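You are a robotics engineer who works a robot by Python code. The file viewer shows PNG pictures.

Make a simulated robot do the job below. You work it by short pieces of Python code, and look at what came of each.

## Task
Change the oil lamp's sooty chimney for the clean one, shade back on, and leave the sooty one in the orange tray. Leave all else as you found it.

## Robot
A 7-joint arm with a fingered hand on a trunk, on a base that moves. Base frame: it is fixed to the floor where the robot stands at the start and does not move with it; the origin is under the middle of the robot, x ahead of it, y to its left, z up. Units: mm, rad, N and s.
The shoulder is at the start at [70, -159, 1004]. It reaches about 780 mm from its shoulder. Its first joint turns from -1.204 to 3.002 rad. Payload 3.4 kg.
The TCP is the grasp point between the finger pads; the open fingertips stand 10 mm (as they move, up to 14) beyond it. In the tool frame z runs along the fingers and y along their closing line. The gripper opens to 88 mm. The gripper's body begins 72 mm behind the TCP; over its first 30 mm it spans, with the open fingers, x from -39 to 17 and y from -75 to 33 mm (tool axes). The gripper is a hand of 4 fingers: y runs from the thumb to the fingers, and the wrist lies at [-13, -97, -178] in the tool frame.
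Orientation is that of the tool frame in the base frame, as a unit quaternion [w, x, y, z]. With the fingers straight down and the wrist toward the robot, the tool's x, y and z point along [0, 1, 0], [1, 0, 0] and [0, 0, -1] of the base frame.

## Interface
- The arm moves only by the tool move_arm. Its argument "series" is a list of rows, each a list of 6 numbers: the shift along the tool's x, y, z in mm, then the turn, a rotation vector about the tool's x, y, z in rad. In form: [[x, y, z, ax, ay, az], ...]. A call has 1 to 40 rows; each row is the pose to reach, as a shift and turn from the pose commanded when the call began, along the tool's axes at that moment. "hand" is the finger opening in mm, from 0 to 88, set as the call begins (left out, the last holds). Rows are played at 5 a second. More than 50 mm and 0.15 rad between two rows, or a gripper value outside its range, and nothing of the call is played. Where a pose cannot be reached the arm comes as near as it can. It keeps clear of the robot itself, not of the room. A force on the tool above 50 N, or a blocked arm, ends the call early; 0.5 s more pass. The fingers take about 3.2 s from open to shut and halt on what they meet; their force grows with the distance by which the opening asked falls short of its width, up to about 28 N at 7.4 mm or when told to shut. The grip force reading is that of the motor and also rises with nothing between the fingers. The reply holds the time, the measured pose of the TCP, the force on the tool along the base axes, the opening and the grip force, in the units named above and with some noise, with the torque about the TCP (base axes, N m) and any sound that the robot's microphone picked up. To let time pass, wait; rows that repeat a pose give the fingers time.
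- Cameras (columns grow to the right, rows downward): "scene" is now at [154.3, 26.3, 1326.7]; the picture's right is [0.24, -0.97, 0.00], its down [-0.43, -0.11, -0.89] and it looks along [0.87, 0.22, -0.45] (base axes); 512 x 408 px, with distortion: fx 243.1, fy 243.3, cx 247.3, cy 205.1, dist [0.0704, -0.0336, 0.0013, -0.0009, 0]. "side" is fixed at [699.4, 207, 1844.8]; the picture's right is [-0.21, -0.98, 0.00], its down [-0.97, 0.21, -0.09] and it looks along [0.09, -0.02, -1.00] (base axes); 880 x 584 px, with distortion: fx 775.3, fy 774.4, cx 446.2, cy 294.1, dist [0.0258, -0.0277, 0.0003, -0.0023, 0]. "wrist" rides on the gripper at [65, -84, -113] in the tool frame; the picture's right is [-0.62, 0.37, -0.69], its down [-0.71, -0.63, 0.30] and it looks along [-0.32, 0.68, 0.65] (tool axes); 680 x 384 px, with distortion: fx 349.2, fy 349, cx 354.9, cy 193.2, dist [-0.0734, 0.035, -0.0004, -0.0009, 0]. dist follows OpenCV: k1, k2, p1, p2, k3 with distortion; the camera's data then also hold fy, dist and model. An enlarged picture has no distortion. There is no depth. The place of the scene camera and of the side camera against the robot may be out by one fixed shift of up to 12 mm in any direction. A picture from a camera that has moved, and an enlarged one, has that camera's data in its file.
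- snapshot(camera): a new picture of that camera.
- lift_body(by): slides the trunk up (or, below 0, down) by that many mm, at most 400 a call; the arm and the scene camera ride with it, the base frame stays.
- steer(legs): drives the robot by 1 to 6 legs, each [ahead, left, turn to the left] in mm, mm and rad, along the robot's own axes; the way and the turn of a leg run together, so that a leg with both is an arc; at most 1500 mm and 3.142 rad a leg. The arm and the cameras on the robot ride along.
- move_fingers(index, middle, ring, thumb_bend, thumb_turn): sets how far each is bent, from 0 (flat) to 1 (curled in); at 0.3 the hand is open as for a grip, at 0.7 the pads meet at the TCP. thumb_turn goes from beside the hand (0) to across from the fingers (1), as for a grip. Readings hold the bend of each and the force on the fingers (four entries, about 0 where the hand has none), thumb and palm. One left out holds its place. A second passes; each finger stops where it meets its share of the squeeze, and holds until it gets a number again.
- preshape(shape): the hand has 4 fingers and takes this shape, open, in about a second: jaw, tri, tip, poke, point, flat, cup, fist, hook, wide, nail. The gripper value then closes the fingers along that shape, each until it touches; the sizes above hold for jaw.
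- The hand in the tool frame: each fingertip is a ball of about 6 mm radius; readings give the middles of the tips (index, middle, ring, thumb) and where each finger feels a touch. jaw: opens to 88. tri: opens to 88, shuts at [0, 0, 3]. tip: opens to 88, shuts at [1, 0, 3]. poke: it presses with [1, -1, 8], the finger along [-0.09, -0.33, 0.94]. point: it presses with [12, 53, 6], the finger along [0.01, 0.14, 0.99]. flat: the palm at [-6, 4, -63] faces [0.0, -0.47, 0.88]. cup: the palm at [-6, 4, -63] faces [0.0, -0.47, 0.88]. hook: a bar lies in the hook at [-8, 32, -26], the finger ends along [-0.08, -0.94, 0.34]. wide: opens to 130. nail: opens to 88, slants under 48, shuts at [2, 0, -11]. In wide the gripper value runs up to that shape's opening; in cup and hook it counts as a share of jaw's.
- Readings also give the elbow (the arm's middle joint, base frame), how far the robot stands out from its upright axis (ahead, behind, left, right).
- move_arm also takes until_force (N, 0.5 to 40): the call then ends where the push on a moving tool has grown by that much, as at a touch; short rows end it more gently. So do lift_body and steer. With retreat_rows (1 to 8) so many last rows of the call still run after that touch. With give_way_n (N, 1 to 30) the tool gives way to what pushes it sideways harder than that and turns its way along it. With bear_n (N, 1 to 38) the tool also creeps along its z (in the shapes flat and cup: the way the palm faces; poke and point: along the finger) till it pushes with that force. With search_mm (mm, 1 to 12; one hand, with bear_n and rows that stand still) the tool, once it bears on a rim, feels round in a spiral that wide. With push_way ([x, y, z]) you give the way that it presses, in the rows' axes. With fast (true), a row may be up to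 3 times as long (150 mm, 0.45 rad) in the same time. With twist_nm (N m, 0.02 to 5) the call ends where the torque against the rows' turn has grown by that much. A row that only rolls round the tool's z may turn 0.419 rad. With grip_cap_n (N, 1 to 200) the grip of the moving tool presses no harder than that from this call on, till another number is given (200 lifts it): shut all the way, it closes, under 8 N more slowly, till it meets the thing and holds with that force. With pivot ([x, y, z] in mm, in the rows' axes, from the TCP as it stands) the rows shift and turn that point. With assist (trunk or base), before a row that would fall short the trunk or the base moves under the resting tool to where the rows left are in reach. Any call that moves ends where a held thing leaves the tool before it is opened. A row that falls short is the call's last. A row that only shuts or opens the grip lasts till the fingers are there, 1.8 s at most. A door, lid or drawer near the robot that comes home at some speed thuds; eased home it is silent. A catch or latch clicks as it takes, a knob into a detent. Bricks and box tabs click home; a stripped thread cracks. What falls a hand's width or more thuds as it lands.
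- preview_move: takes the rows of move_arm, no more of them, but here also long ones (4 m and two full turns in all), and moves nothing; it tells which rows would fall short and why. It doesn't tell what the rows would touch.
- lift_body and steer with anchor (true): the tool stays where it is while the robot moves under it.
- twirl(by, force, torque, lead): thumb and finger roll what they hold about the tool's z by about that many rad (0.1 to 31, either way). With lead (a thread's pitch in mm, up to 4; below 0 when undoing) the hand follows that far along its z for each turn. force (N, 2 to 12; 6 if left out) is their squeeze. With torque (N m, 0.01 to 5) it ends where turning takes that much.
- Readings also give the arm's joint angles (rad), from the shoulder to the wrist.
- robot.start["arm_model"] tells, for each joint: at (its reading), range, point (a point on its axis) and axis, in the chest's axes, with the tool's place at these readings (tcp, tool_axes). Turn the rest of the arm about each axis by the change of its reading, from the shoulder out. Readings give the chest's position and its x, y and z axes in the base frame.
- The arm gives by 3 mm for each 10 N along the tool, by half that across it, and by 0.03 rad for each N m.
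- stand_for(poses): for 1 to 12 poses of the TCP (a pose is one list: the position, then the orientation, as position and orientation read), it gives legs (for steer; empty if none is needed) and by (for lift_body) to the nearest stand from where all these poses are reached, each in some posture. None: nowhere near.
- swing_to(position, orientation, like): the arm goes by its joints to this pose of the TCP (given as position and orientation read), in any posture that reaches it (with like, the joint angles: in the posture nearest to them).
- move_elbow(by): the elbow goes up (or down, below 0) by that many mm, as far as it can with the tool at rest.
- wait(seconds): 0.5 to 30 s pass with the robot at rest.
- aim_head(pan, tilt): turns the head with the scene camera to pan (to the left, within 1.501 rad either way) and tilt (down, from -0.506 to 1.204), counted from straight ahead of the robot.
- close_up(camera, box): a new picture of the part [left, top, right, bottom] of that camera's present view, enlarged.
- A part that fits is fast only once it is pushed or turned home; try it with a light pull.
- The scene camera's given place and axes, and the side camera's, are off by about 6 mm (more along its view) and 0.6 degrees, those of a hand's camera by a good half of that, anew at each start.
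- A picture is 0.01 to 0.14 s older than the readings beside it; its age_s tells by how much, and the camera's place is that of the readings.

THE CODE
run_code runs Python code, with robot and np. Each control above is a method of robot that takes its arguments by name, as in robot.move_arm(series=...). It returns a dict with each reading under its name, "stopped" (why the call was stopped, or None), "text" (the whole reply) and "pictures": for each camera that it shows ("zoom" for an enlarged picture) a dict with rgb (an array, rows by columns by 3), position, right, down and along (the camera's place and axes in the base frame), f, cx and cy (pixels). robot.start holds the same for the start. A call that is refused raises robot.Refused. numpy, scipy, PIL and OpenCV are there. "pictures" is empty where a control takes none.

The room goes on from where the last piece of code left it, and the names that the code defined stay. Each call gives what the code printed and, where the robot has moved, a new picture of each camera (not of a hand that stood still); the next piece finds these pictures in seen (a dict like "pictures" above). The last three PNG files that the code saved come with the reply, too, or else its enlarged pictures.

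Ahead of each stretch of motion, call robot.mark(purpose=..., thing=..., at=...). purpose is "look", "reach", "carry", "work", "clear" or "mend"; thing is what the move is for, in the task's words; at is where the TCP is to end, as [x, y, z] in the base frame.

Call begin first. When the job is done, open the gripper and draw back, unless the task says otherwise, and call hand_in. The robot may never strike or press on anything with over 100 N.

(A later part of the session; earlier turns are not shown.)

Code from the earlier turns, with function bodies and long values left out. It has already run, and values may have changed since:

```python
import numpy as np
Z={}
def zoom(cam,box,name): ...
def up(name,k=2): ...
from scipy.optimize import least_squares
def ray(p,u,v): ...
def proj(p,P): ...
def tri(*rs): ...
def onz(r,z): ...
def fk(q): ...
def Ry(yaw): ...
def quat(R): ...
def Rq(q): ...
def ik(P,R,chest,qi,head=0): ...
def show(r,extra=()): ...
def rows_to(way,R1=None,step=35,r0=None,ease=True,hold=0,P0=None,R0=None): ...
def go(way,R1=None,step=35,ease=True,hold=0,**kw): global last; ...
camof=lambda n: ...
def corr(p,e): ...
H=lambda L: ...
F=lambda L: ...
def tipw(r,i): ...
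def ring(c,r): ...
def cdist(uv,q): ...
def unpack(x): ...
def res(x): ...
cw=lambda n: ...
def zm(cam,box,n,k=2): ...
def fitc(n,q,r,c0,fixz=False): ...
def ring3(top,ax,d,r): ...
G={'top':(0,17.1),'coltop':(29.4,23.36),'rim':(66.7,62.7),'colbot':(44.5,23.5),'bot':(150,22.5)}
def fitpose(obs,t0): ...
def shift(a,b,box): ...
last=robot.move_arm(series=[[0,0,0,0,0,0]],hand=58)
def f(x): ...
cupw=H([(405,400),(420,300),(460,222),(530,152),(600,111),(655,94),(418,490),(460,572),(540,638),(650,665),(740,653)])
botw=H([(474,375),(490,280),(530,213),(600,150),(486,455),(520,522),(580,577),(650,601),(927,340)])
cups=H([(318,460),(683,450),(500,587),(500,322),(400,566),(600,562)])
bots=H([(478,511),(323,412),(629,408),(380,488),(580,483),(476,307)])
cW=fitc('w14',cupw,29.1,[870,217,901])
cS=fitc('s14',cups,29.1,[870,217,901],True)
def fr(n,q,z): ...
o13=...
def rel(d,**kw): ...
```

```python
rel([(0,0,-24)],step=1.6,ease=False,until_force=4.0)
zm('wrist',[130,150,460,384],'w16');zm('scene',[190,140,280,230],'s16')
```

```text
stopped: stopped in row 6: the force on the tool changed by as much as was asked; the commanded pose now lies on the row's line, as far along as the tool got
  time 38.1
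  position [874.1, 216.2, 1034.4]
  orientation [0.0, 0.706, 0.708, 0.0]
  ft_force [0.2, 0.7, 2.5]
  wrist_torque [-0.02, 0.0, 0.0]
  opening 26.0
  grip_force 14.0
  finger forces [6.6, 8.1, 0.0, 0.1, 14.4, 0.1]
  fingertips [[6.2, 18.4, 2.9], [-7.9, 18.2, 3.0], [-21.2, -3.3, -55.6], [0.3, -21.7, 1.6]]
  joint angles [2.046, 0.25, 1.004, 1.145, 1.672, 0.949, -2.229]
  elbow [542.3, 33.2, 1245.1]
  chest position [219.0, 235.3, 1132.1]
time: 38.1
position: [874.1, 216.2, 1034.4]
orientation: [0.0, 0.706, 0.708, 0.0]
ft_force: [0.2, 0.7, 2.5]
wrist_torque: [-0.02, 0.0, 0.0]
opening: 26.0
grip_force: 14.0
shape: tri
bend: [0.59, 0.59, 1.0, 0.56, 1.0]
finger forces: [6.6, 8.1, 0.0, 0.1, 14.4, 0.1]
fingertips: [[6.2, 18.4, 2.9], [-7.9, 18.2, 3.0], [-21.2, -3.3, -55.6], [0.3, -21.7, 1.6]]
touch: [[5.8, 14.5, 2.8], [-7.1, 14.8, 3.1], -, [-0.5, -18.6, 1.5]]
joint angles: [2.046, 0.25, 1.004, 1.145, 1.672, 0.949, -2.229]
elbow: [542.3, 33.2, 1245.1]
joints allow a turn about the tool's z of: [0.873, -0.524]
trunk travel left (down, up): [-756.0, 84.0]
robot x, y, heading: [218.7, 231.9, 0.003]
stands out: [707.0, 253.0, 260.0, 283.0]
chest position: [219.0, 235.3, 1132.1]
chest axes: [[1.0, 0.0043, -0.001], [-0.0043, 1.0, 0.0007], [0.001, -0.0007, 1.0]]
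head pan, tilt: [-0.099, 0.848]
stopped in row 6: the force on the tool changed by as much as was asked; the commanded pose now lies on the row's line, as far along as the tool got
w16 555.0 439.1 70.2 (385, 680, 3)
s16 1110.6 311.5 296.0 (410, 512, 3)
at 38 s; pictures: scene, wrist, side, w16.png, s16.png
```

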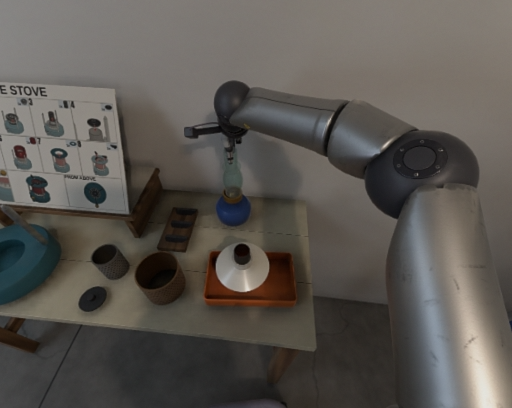

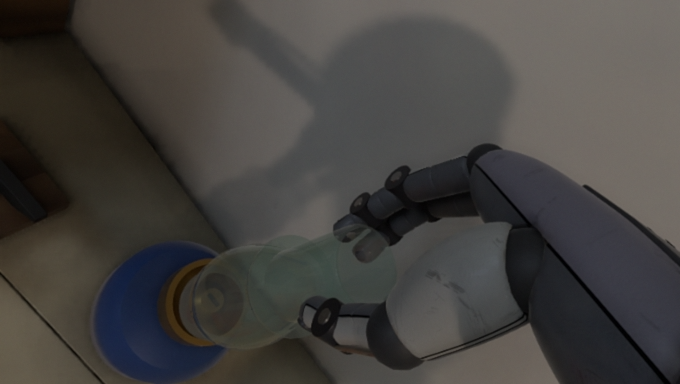

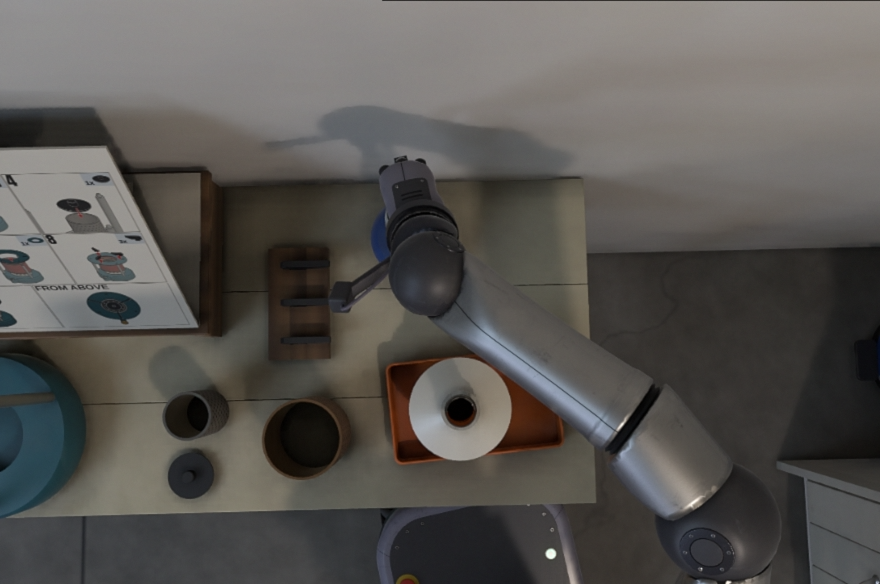

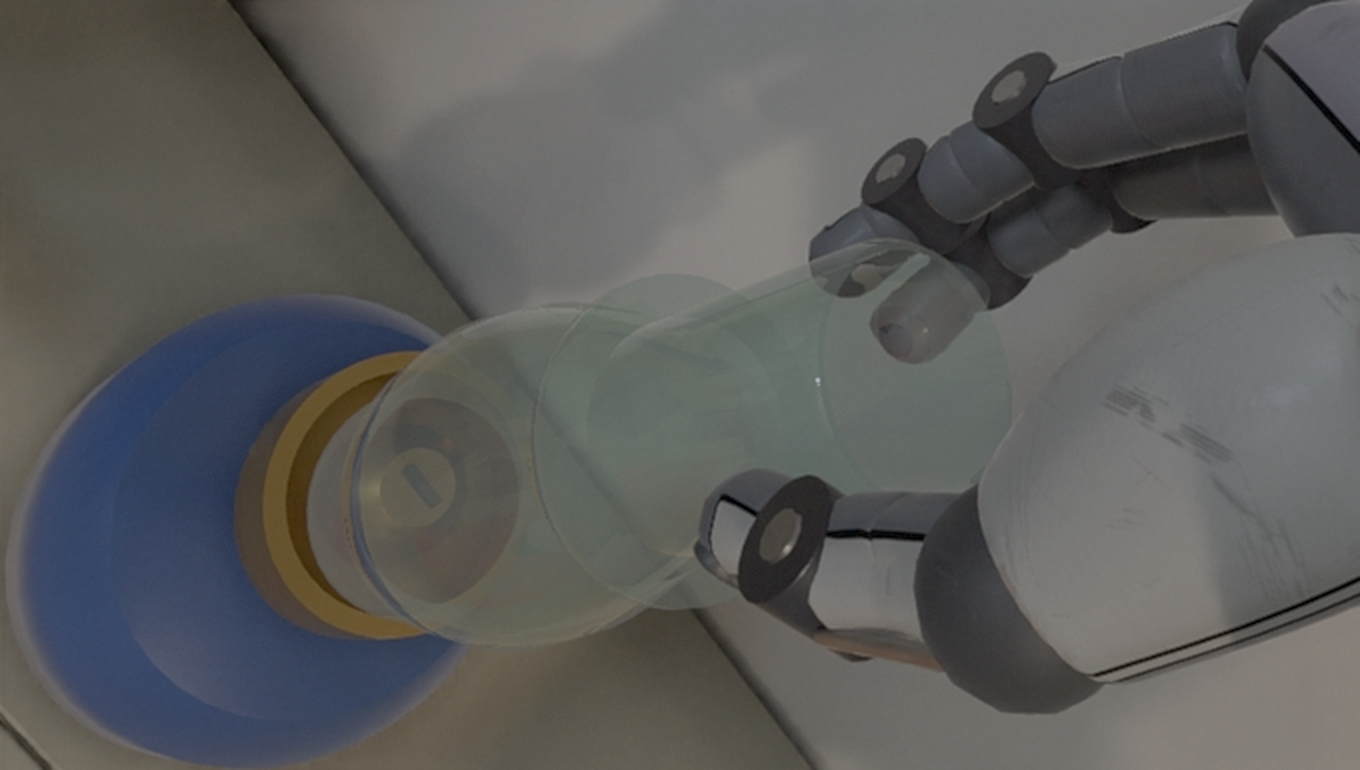

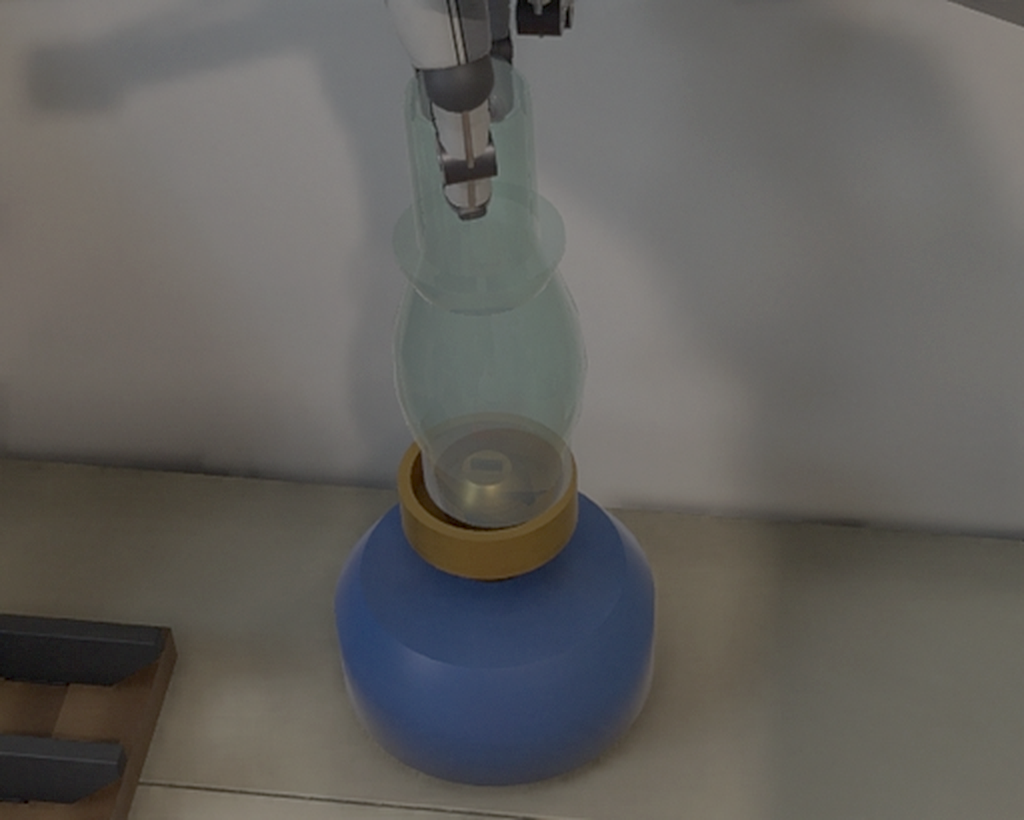

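```python
zm('wrist',[140,250,270,360],'w17');zm('scene',[208,168,258,212],'s17')
```

```text
w17 1164.7 852.1 -190.6 (385, 680, 3)
s17 2267.3 388.7 345.6 (410, 512, 3)
at 38 s; pictures: w17.png, s17.png
```

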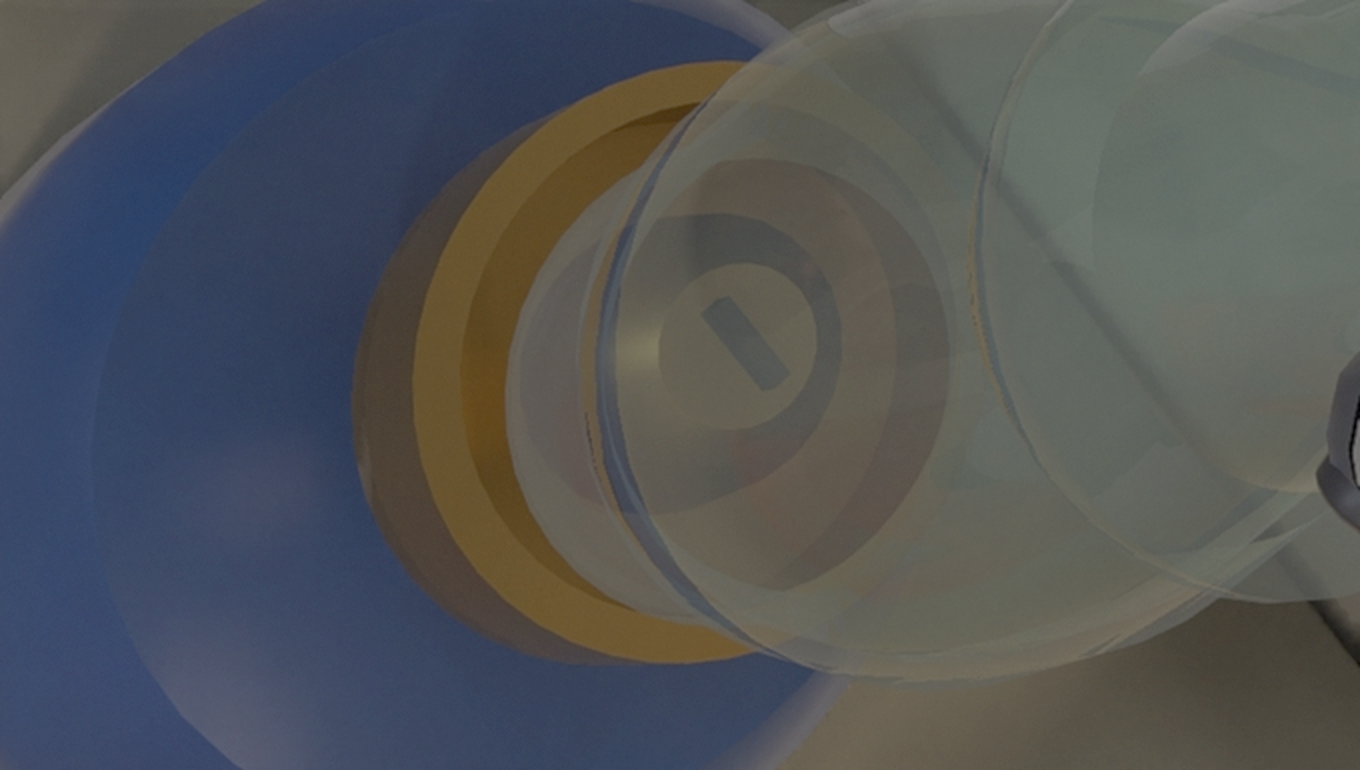

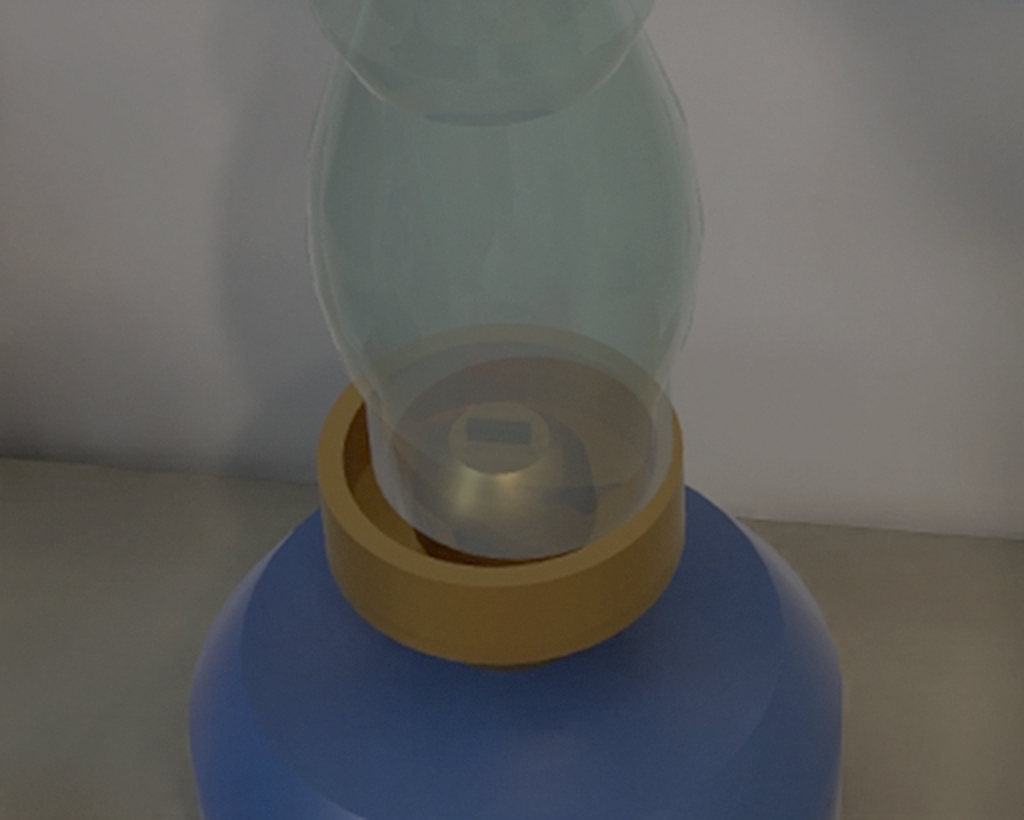

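```python
cupw=H([(413,390),(430,280),(480,188),(560,113),(640,74),(720,61),(428,490),(475,572),(560,640),(670,663),(745,654)])
botw=H([(505,395),(522,300),(565,230),(635,172),(520,480),(560,553),(620,602),(670,619)])
bots=H([(522,558),(370,455),(673,452),(430,538),(620,532)])
print(fr('w17',cupw,901),fr('w17',botw,901),fr('s17',cups,901),fr('s17',bots,901))
o16=[('w16','top',H([(895,238),(830,290),(817,380),(835,450),(1011,392),(993,315)])),('w16','fl',H([(670,273),(578,322),(533,436),(553,530),(668,609)])),('w17','bot',botw)]
G['bot']=(150.3,23.25);G['fl']=(55.5,26)
fitpose(o16,[869,219,1050])
d=(fr('w17',cupw,901)-fr('w17',botw,901)+fr('s17',cups,901)-fr('s17',bots,901))[:2]/2;print(d)
assert np.linalg.norm(d)<5
robot.mark(purpose='mend',thing='clean chimney',at=[874,219.5,1036])
rel([(0,0,2.2),(d[0],d[1],2.2)],step=2.5,ease=False,hold=1)
zm('wrist',[140,250,270,360],'w18');zm('scene',[208,168,258,212],'s18')
```

```text
[869.75 216.93  29.19] [869.85 213.28  23.79] [870.02 217.32  29.12] [870.44 213.91  24.12]
top [ 871.9  214.7 1048.9] tilt [0.013 0.011] bottom [869.9 213.1 898.9] rms 2.82 sd [0.388 0.295 0.489 0.002 0.002]
[-0.26  3.53]
stopped: None
  time 39.1
  position [874.5, 220.1, 1036.0]
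  orientation [-0.001, 0.706, 0.708, -0.001]
  ft_force [0.1, -0.2, -1.0]
  wrist_torque [-0.03, -0.02, -0.03]
  opening 26.0
  grip_force 14.6
  finger forces [6.1, 8.2, 0.0, 0.0, 14.1, 0.0]
  fingertips [[6.2, 18.4, 2.9], [-8.3, 18.5, 2.9], [-21.2, -3.3, -55.6], [0.1, -22.0, 1.4]]
  joint angles [2.046, 0.241, 1.007, 1.138, 1.674, 0.955, -2.227]
  elbow [540.7, 36.6, 1245.0]
  chest position [219.2, 235.4, 1132.1]
w18 1164.7 852.1 -190.6 (385, 680, 3)
s18 2267.3 388.7 345.6 (410, 512, 3)
at 39 s; pictures: scene, wrist, side, w18.png, s18.png
```

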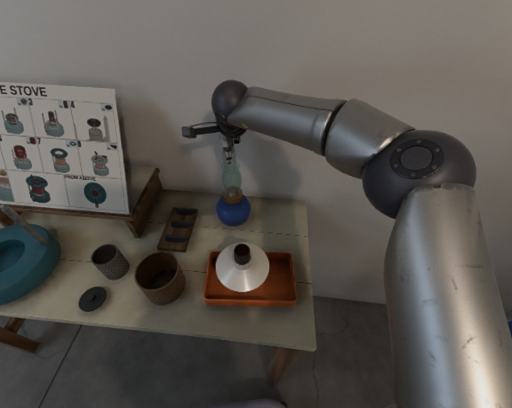

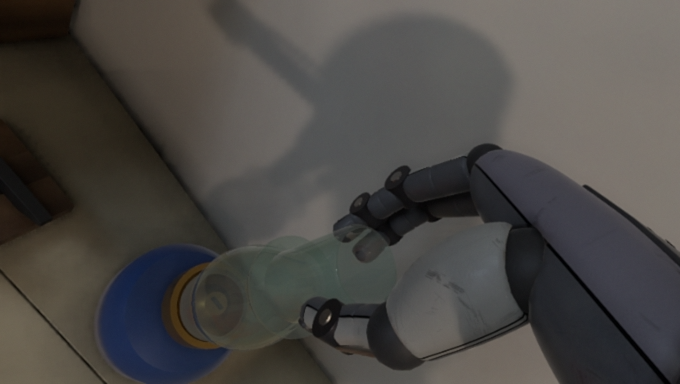

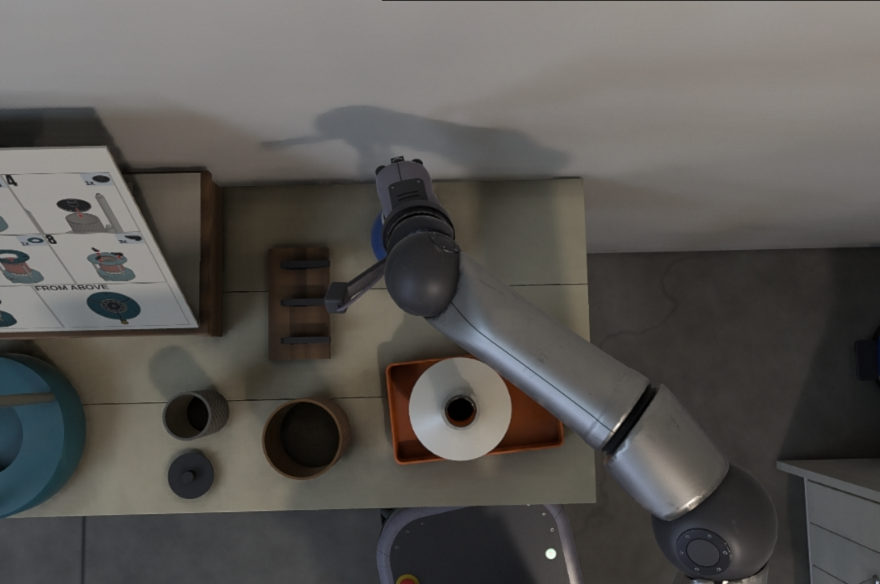

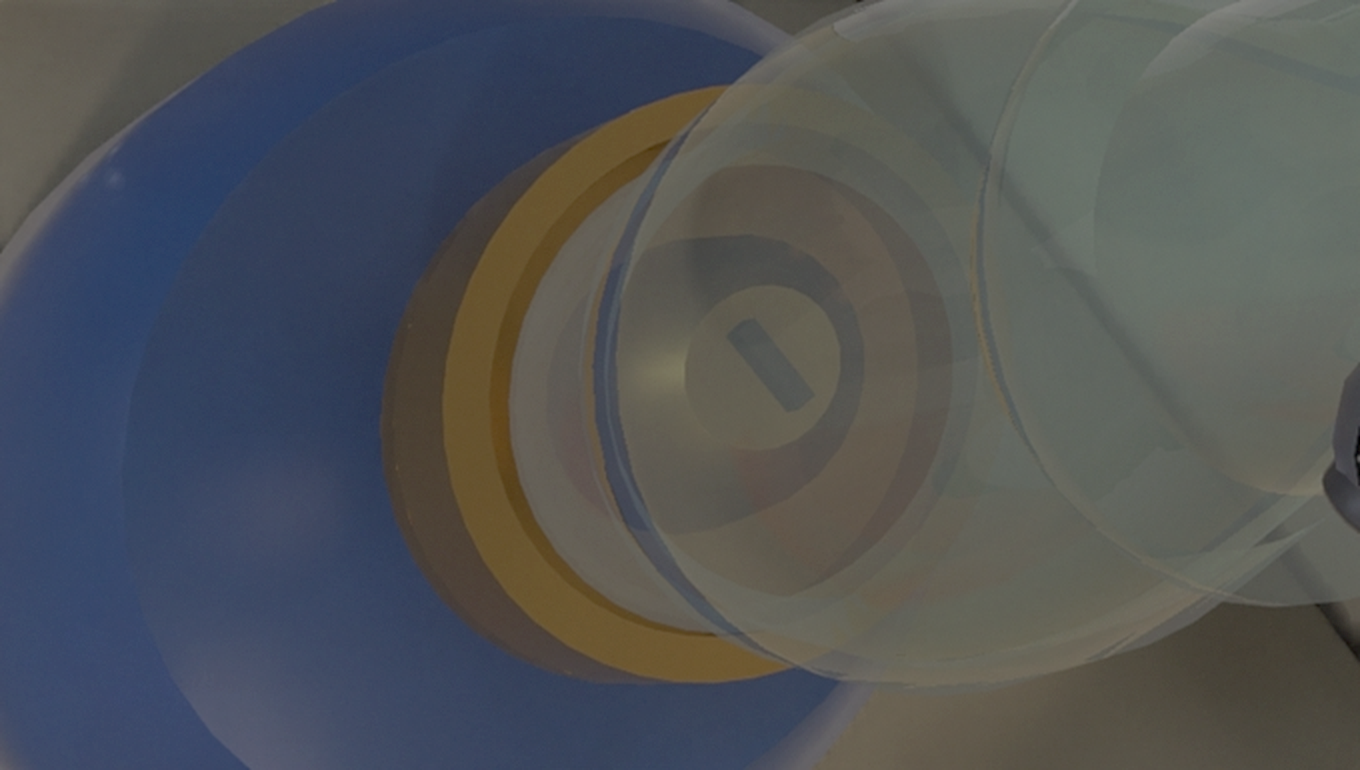

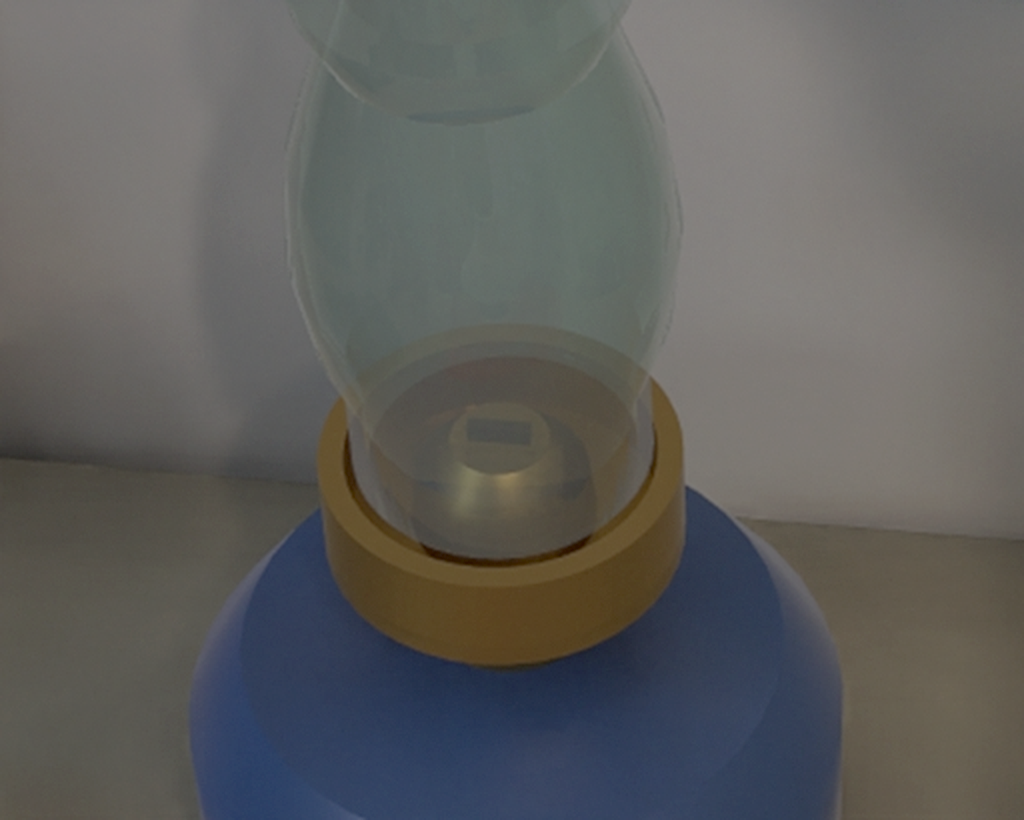

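```python
robot.mark(purpose='carry',thing='clean chimney',at=[874,220,1021])
rel([(0,0.3,-2),(-0.5,0,-21)],step=1.8,ease=False,until_force=4.5)
zm('wrist',[130,150,460,384],'w19');zm('scene',[190,140,280,230],'s19');zm('scene',[208,168,258,212],'s20')
```

```text
stopped: stopped in row 12: the force on the tool changed by as much as was asked; the commanded pose now lies on the row's line, as far along as the tool got
  time 42.1
  position [875.6, 219.4, 1020.8]
  orientation [0.0, 0.706, 0.708, 0.0]
  ft_force [1.3, -0.2, 0.4]
  wrist_torque [0.02, -0.01, 0.0]
  opening 25.9
  grip_force 14.0
  finger forces [6.0, 8.0, 0.1, 0.1, 13.9, 0.0]
  fingertips [[6.2, 18.4, 2.9], [-8.3, 18.5, 2.9], [-21.2, -3.3, -55.6], [-0.7, -22.8, 3.0]]
  joint angles [2.026, 0.243, 0.993, 1.152, 1.653, 0.929, -2.204]
  elbow [545.5, 31.6, 1240.8]
  chest position [218.9, 235.2, 1132.1]
time: 42.1
position: [875.6, 219.4, 1020.8]
orientation: [0.0, 0.706, 0.708, 0.0]
ft_force: [1.3, -0.2, 0.4]
wrist_torque: [0.02, -0.01, 0.0]
opening: 25.9
grip_force: 14.0
shape: tri
bend: [0.59, 0.59, 1.0, 0.57, 1.0]
finger forces: [6.0, 8.0, 0.1, 0.1, 13.9, 0.0]
fingertips: [[6.2, 18.4, 2.9], [-8.3, 18.5, 2.9], [-21.2, -3.3, -55.6], [-0.7, -22.8, 3.0]]
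touch: [[6.1, 13.2, 3.2], [-7.5, 14.7, 2.9], -, [-1.5, -19.0, 1.8]]
joint angles: [2.026, 0.243, 0.993, 1.152, 1.653, 0.929, -2.204]
elbow: [545.5, 31.6, 1240.8]
joints allow a turn about the tool's z of: [0.873, -0.524]
trunk travel left (down, up): [-756.0, 84.0]
robot x, y, heading: [218.7, 231.9, 0.003]
stands out: [708.0, 253.0, 260.0, 281.0]
chest position: [218.9, 235.2, 1132.1]
chest axes: [[1.0, 0.0043, -0.0009], [-0.0043, 1.0, 0.0008], [0.0009, -0.0008, 1.0]]
head pan, tilt: [-0.099, 0.848]
stopped in row 12: the force on the tool changed by as much as was asked; the commanded pose now lies on the row's line, as far along as the tool got
w19 555.0 439.1 70.2 (385, 680, 3)
s19 1110.6 311.5 296.0 (410, 512, 3)
s20 2267.3 388.7 345.6 (410, 512, 3)
at 42 s; pictures: scene, wrist, side, w19.png, s19.png, s20.png
```

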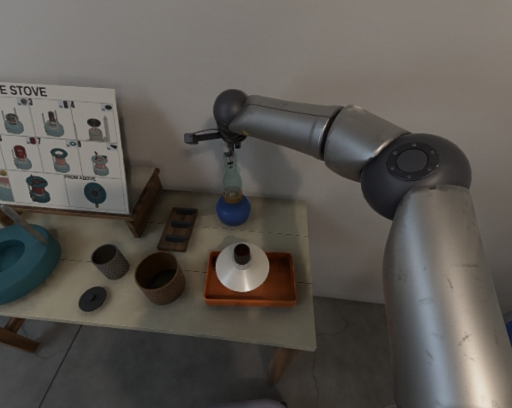

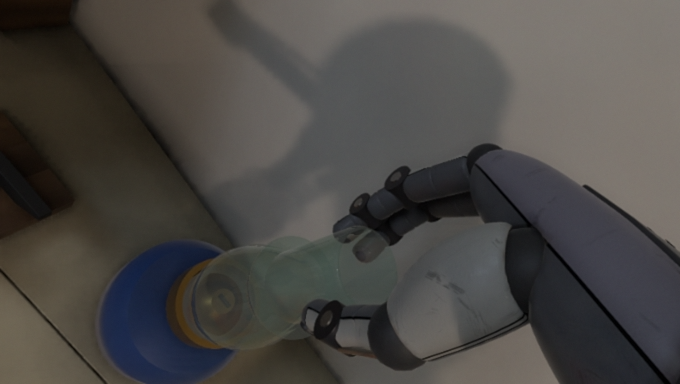

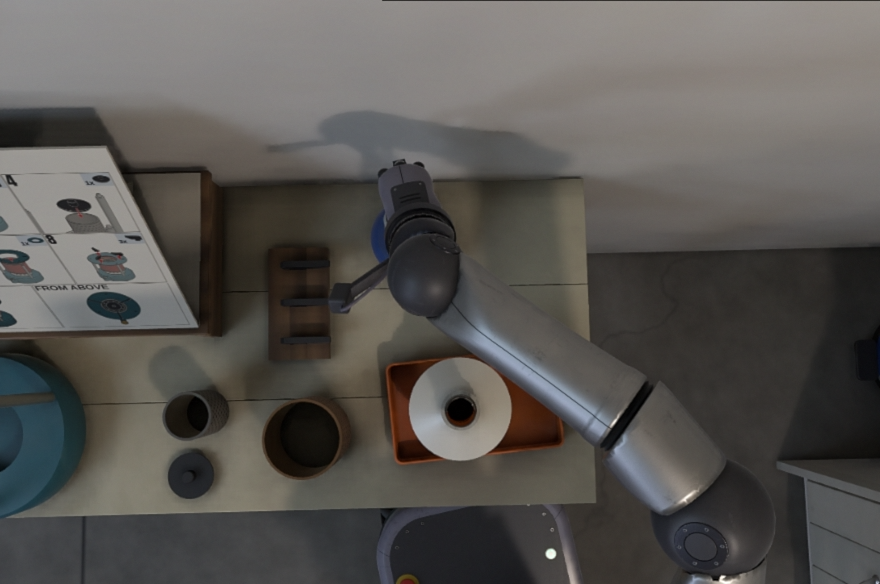

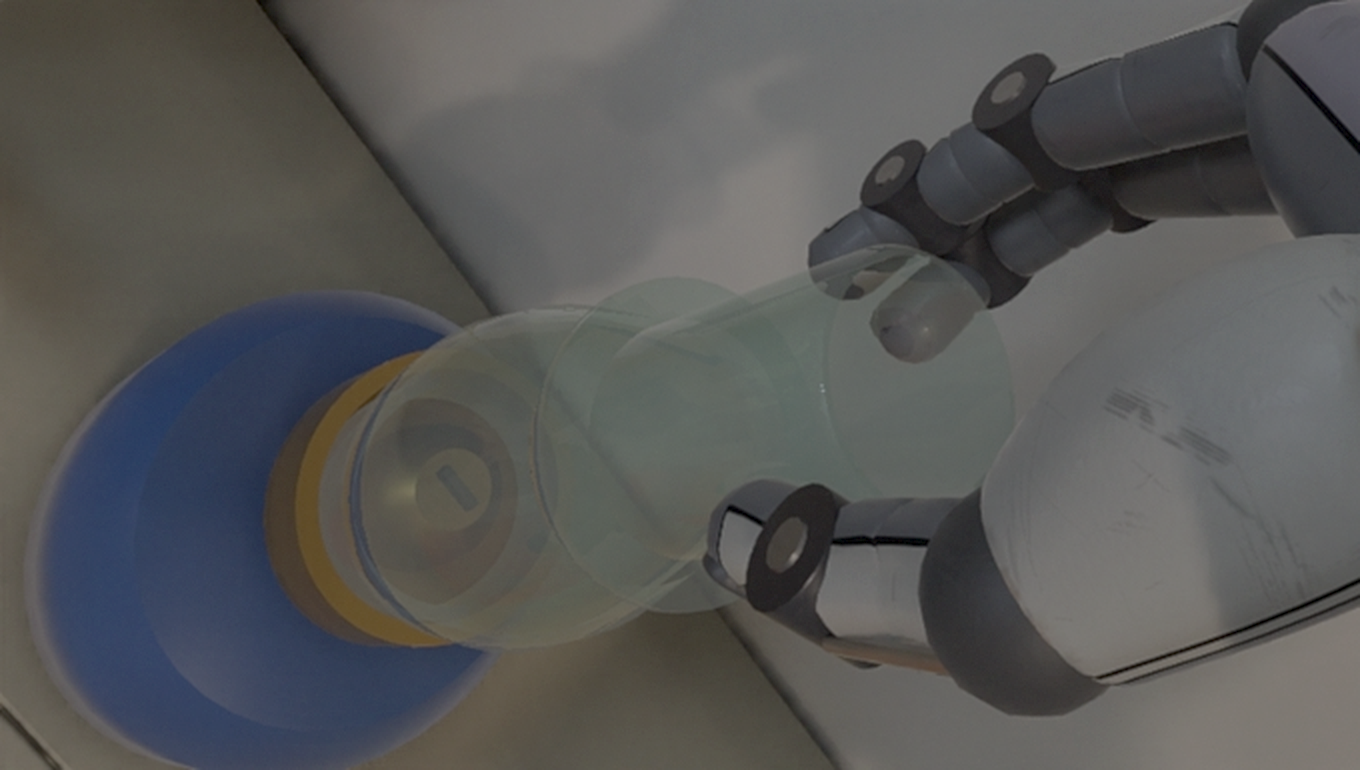

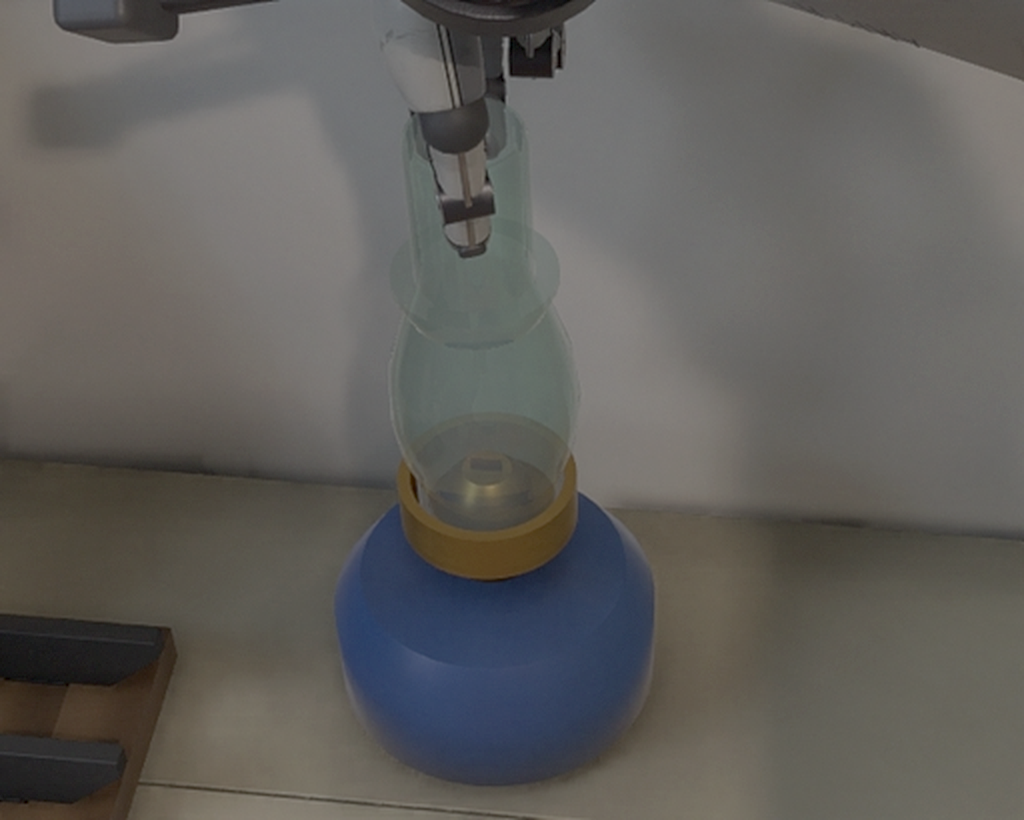

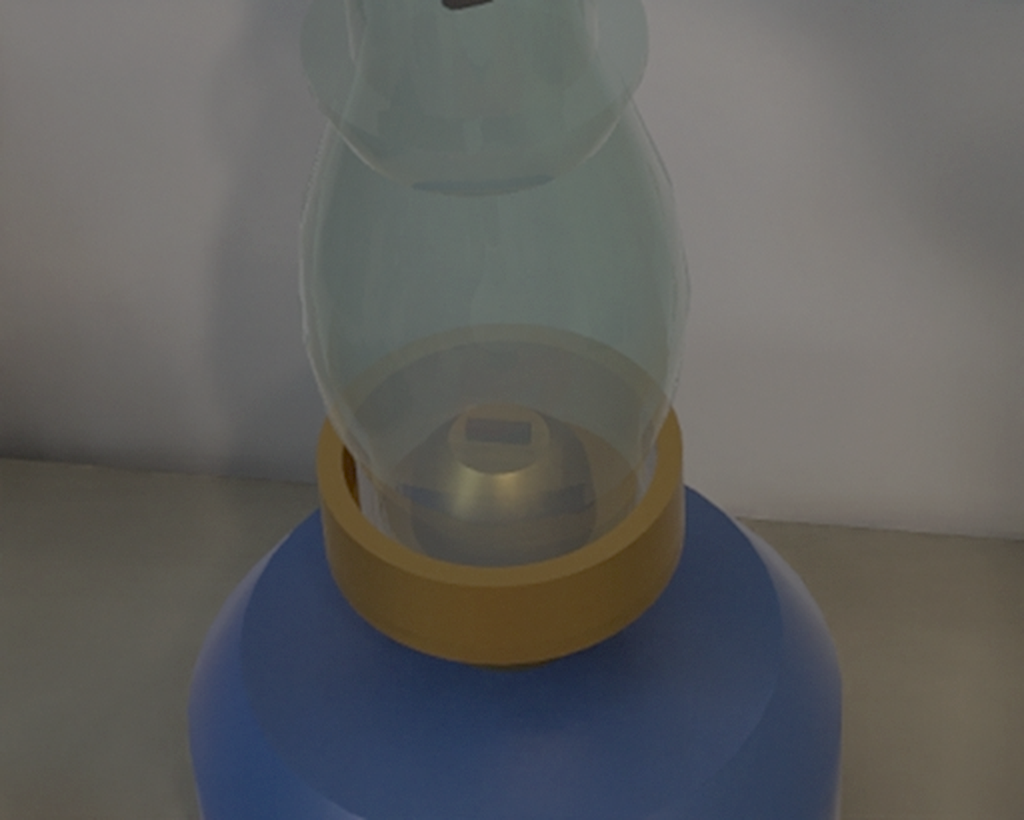

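```python
robot.mark(purpose='work',thing='clean chimney',at=[875,219,1019])
rel([(0,0,-5)],step=1.0,ease=False,hold=3,until_force=10)
print(last['text'])
zm('wrist',[130,150,460,384],'w21');zm('scene',[208,168,258,212],'s21')
print(shift(Z['s20']['rgb'],Z['s21']['rgb'],(170,50,310,110)),shift(Z['s20']['rgb'],Z['s21']['rgb'],(150,285,350,350)),shift(Z['w19']['rgb'],Z['w21']['rgb'],(395,180,425,220)))
```

```text
stopped: None
  time 43.8
  position [874.9, 218.3, 1020.0]
  orientation [0.0, 0.706, 0.708, 0.003]
  ft_force [0.8, 0.0, 8.0]
  wrist_torque [-0.01, 0.01, 0.01]
  opening 26.8
  grip_force 13.8
  finger forces [7.3, 8.5, 0.1, 0.0, 14.6, 0.1]
  fingertips [[6.8, 17.4, 2.0], [-8.0, 18.8, 3.6], [-21.2, -3.3, -55.6], [0.3, -22.7, 1.4]]
  joint angles [2.025, 0.244, 0.99, 1.157, 1.646, 0.922, -2.194]
  elbow [545.5, 31.6, 1240.8]
  chest position [216.3, 233.6, 1132.3]
time: 43.8
position: [874.9, 218.3, 1020.0]
orientation: [0.0, 0.706, 0.708, 0.003]
ft_force: [0.8, 0.0, 8.0]
mean force: [1.14, -0.69, 7.1]
wrist_torque: [-0.01, 0.01, 0.01]
opening: 26.8
grip_force: 13.8
shape: tri
bend: [0.6, 0.59, 1.0, 0.55, 1.0]
finger forces: [7.3, 8.5, 0.1, 0.0, 14.6, 0.1]
fingertips: [[6.8, 17.4, 2.0], [-8.0, 18.8, 3.6], [-21.2, -3.3, -55.6], [0.3, -22.7, 1.4]]
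touch: [[6.5, 14.2, 3.2], [-6.9, 15.1, 3.1], -, [-0.8, -18.7, 1.9]]
joint angles: [2.025, 0.244, 0.99, 1.157, 1.646, 0.922, -2.194]
elbow: [545.5, 31.6, 1240.8]
joints allow a turn about the tool's z of: [1.047, -0.524]
trunk travel left (down, up): [-756.0, 84.0]
robot x, y, heading: [218.7, 231.9, 0.003]
stands out: [707.0, 253.0, 260.0, 282.0]
chest position: [216.3, 233.6, 1132.3]
chest axes: [[1.0, 0.0043, 0.0], [-0.0043, 1.0, 0.0009], [0.0, -0.0009, 1.0]]
head pan, tilt: [-0.099, 0.848]
w21 555.0 439.1 70.2 (385, 680, 3)
s21 2267.3 388.7 345.6 (410, 512, 3)
[-2.643  2.26 ] [-0.542 -0.284] [18.515  9.82 ]
at 44 s; pictures: scene, wrist, side, w21.png, s21.png
```

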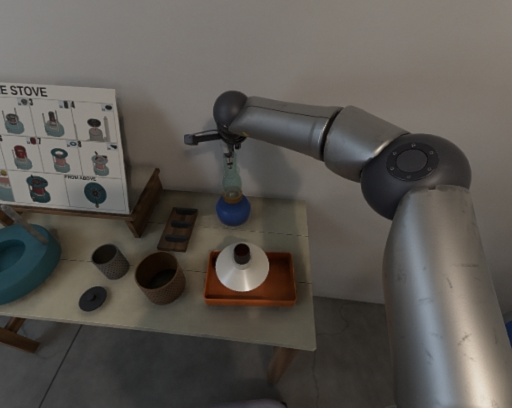

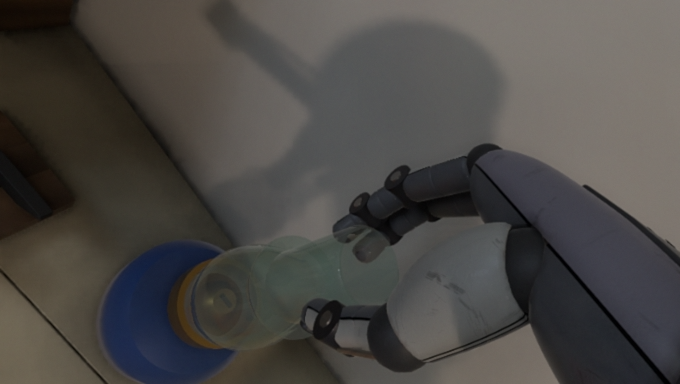

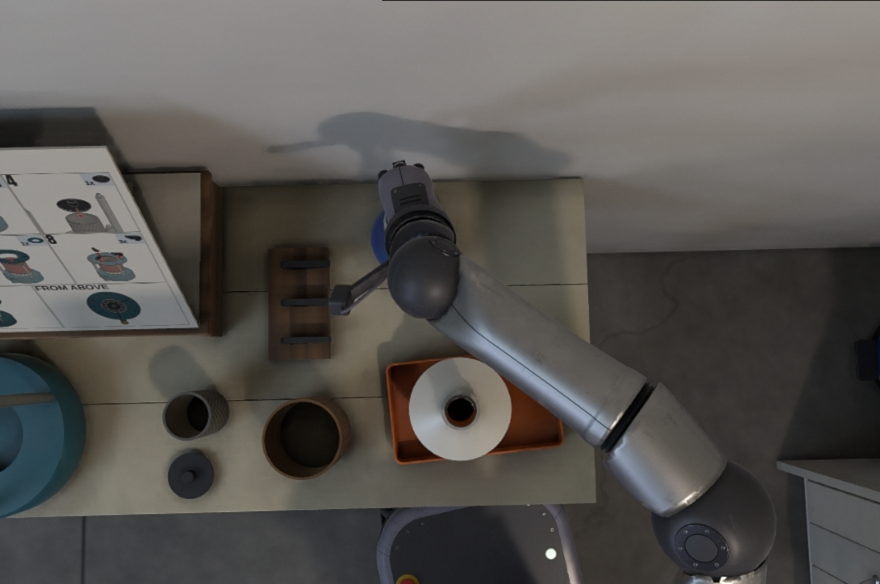

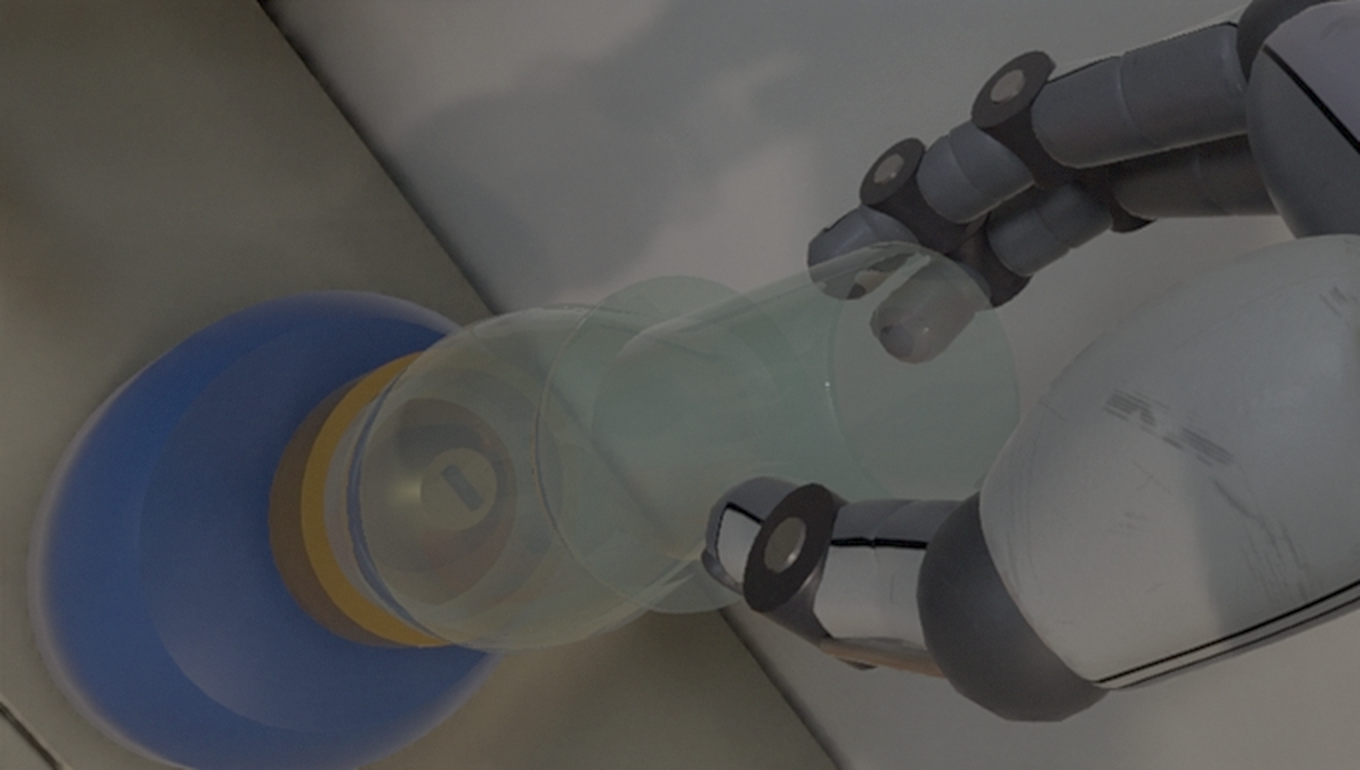

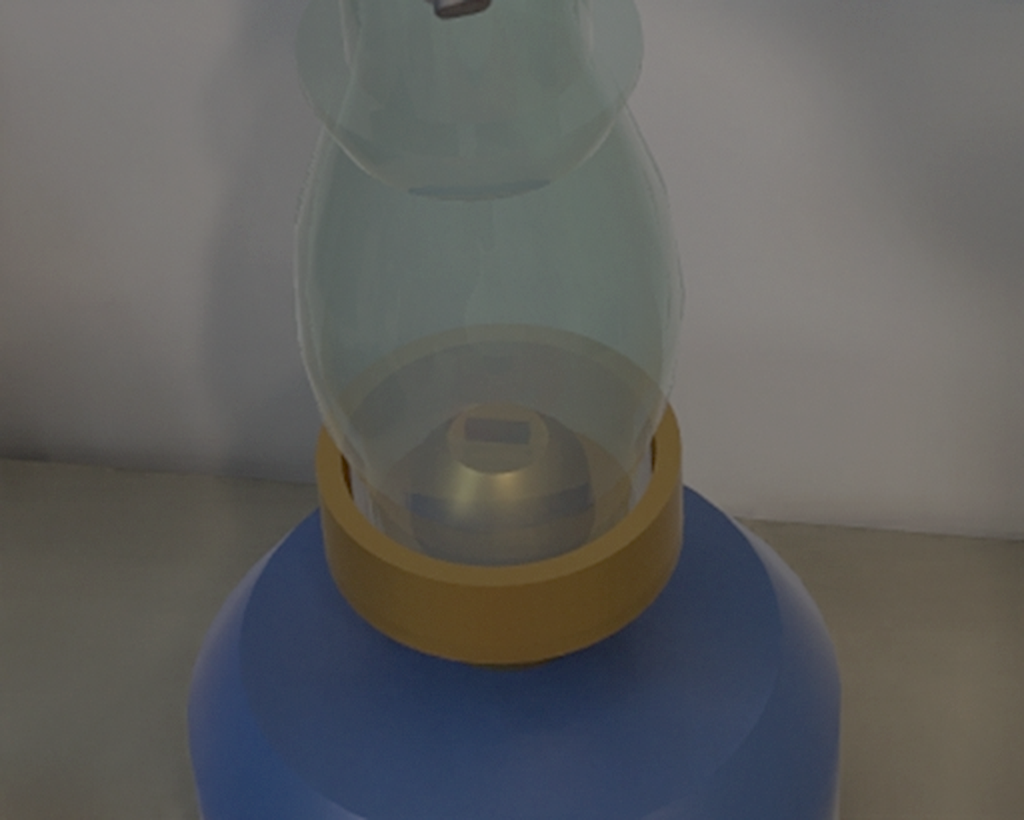

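```python
rel([(0,0,6.8)],step=1.7,ease=False,hold=5)
print(last['text'])
zm('scene',[208,168,258,212],'s22')
print(shift(Z['s21']['rgb'],Z['s22']['rgb'],(170,50,310,110)),shift(Z['s21']['rgb'],Z['s22']['rgb'],(150,285,350,350)))
```

```text
stopped: None
  time 45.7
  position [874.9, 218.9, 1022.5]
  orientation [0.0, 0.706, 0.708, -0.001]
  ft_force [0.0, 0.2, -0.7]
  wrist_torque [-0.01, 0.01, 0.01]
  opening 26.8
  grip_force 14.2
  finger forces [7.0, 7.1, 0.0, 0.0, 13.9, 0.0]
  fingertips [[6.8, 17.4, 2.0], [-8.0, 18.8, 3.6], [-21.2, -3.3, -55.6], [0.3, -22.7, 1.4]]
  joint angles [2.028, 0.243, 0.995, 1.15, 1.655, 0.93, -2.206]
  elbow [542.6, 33.4, 1240.9]
  chest position [218.7, 234.3, 1132.2]
time: 45.7
position: [874.9, 218.9, 1022.5]
orientation: [0.0, 0.706, 0.708, -0.001]
ft_force: [0.0, 0.2, -0.7]
mean force: [-0.16, 0.01, -0.47]
wrist_torque: [-0.01, 0.01, 0.01]
opening: 26.8
grip_force: 14.2
shape: tri
bend: [0.6, 0.59, 1.0, 0.55, 1.0]
finger forces: [7.0, 7.1, 0.0, 0.0, 13.9, 0.0]
fingertips: [[6.8, 17.4, 2.0], [-8.0, 18.8, 3.6], [-21.2, -3.3, -55.6], [0.3, -22.7, 1.4]]
touch: [[6.2, 14.2, 3.3], [-7.8, 15.6, 2.3], -, [0.0, -18.7, 2.0]]
joint angles: [2.028, 0.243, 0.995, 1.15, 1.655, 0.93, -2.206]
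elbow: [542.6, 33.4, 1240.9]
joints allow a turn about the tool's z of: [0.873, -0.524]
trunk travel left (down, up): [-756.0, 84.0]
robot x, y, heading: [218.7, 231.9, 0.003]
stands out: [708.0, 253.0, 260.0, 281.0]
chest position: [218.7, 234.3, 1132.2]
chest axes: [[1.0, 0.0043, -0.0012], [-0.0043, 1.0, 0.0007], [0.0012, -0.0007, 1.0]]
head pan, tilt: [-0.099, 0.848]
s22 2267.3 388.7 345.6 (410, 512, 3)
[-1.306 -5.298] [0.648 0.576]
at 46 s; pictures: scene, wrist, side, s22.png
```

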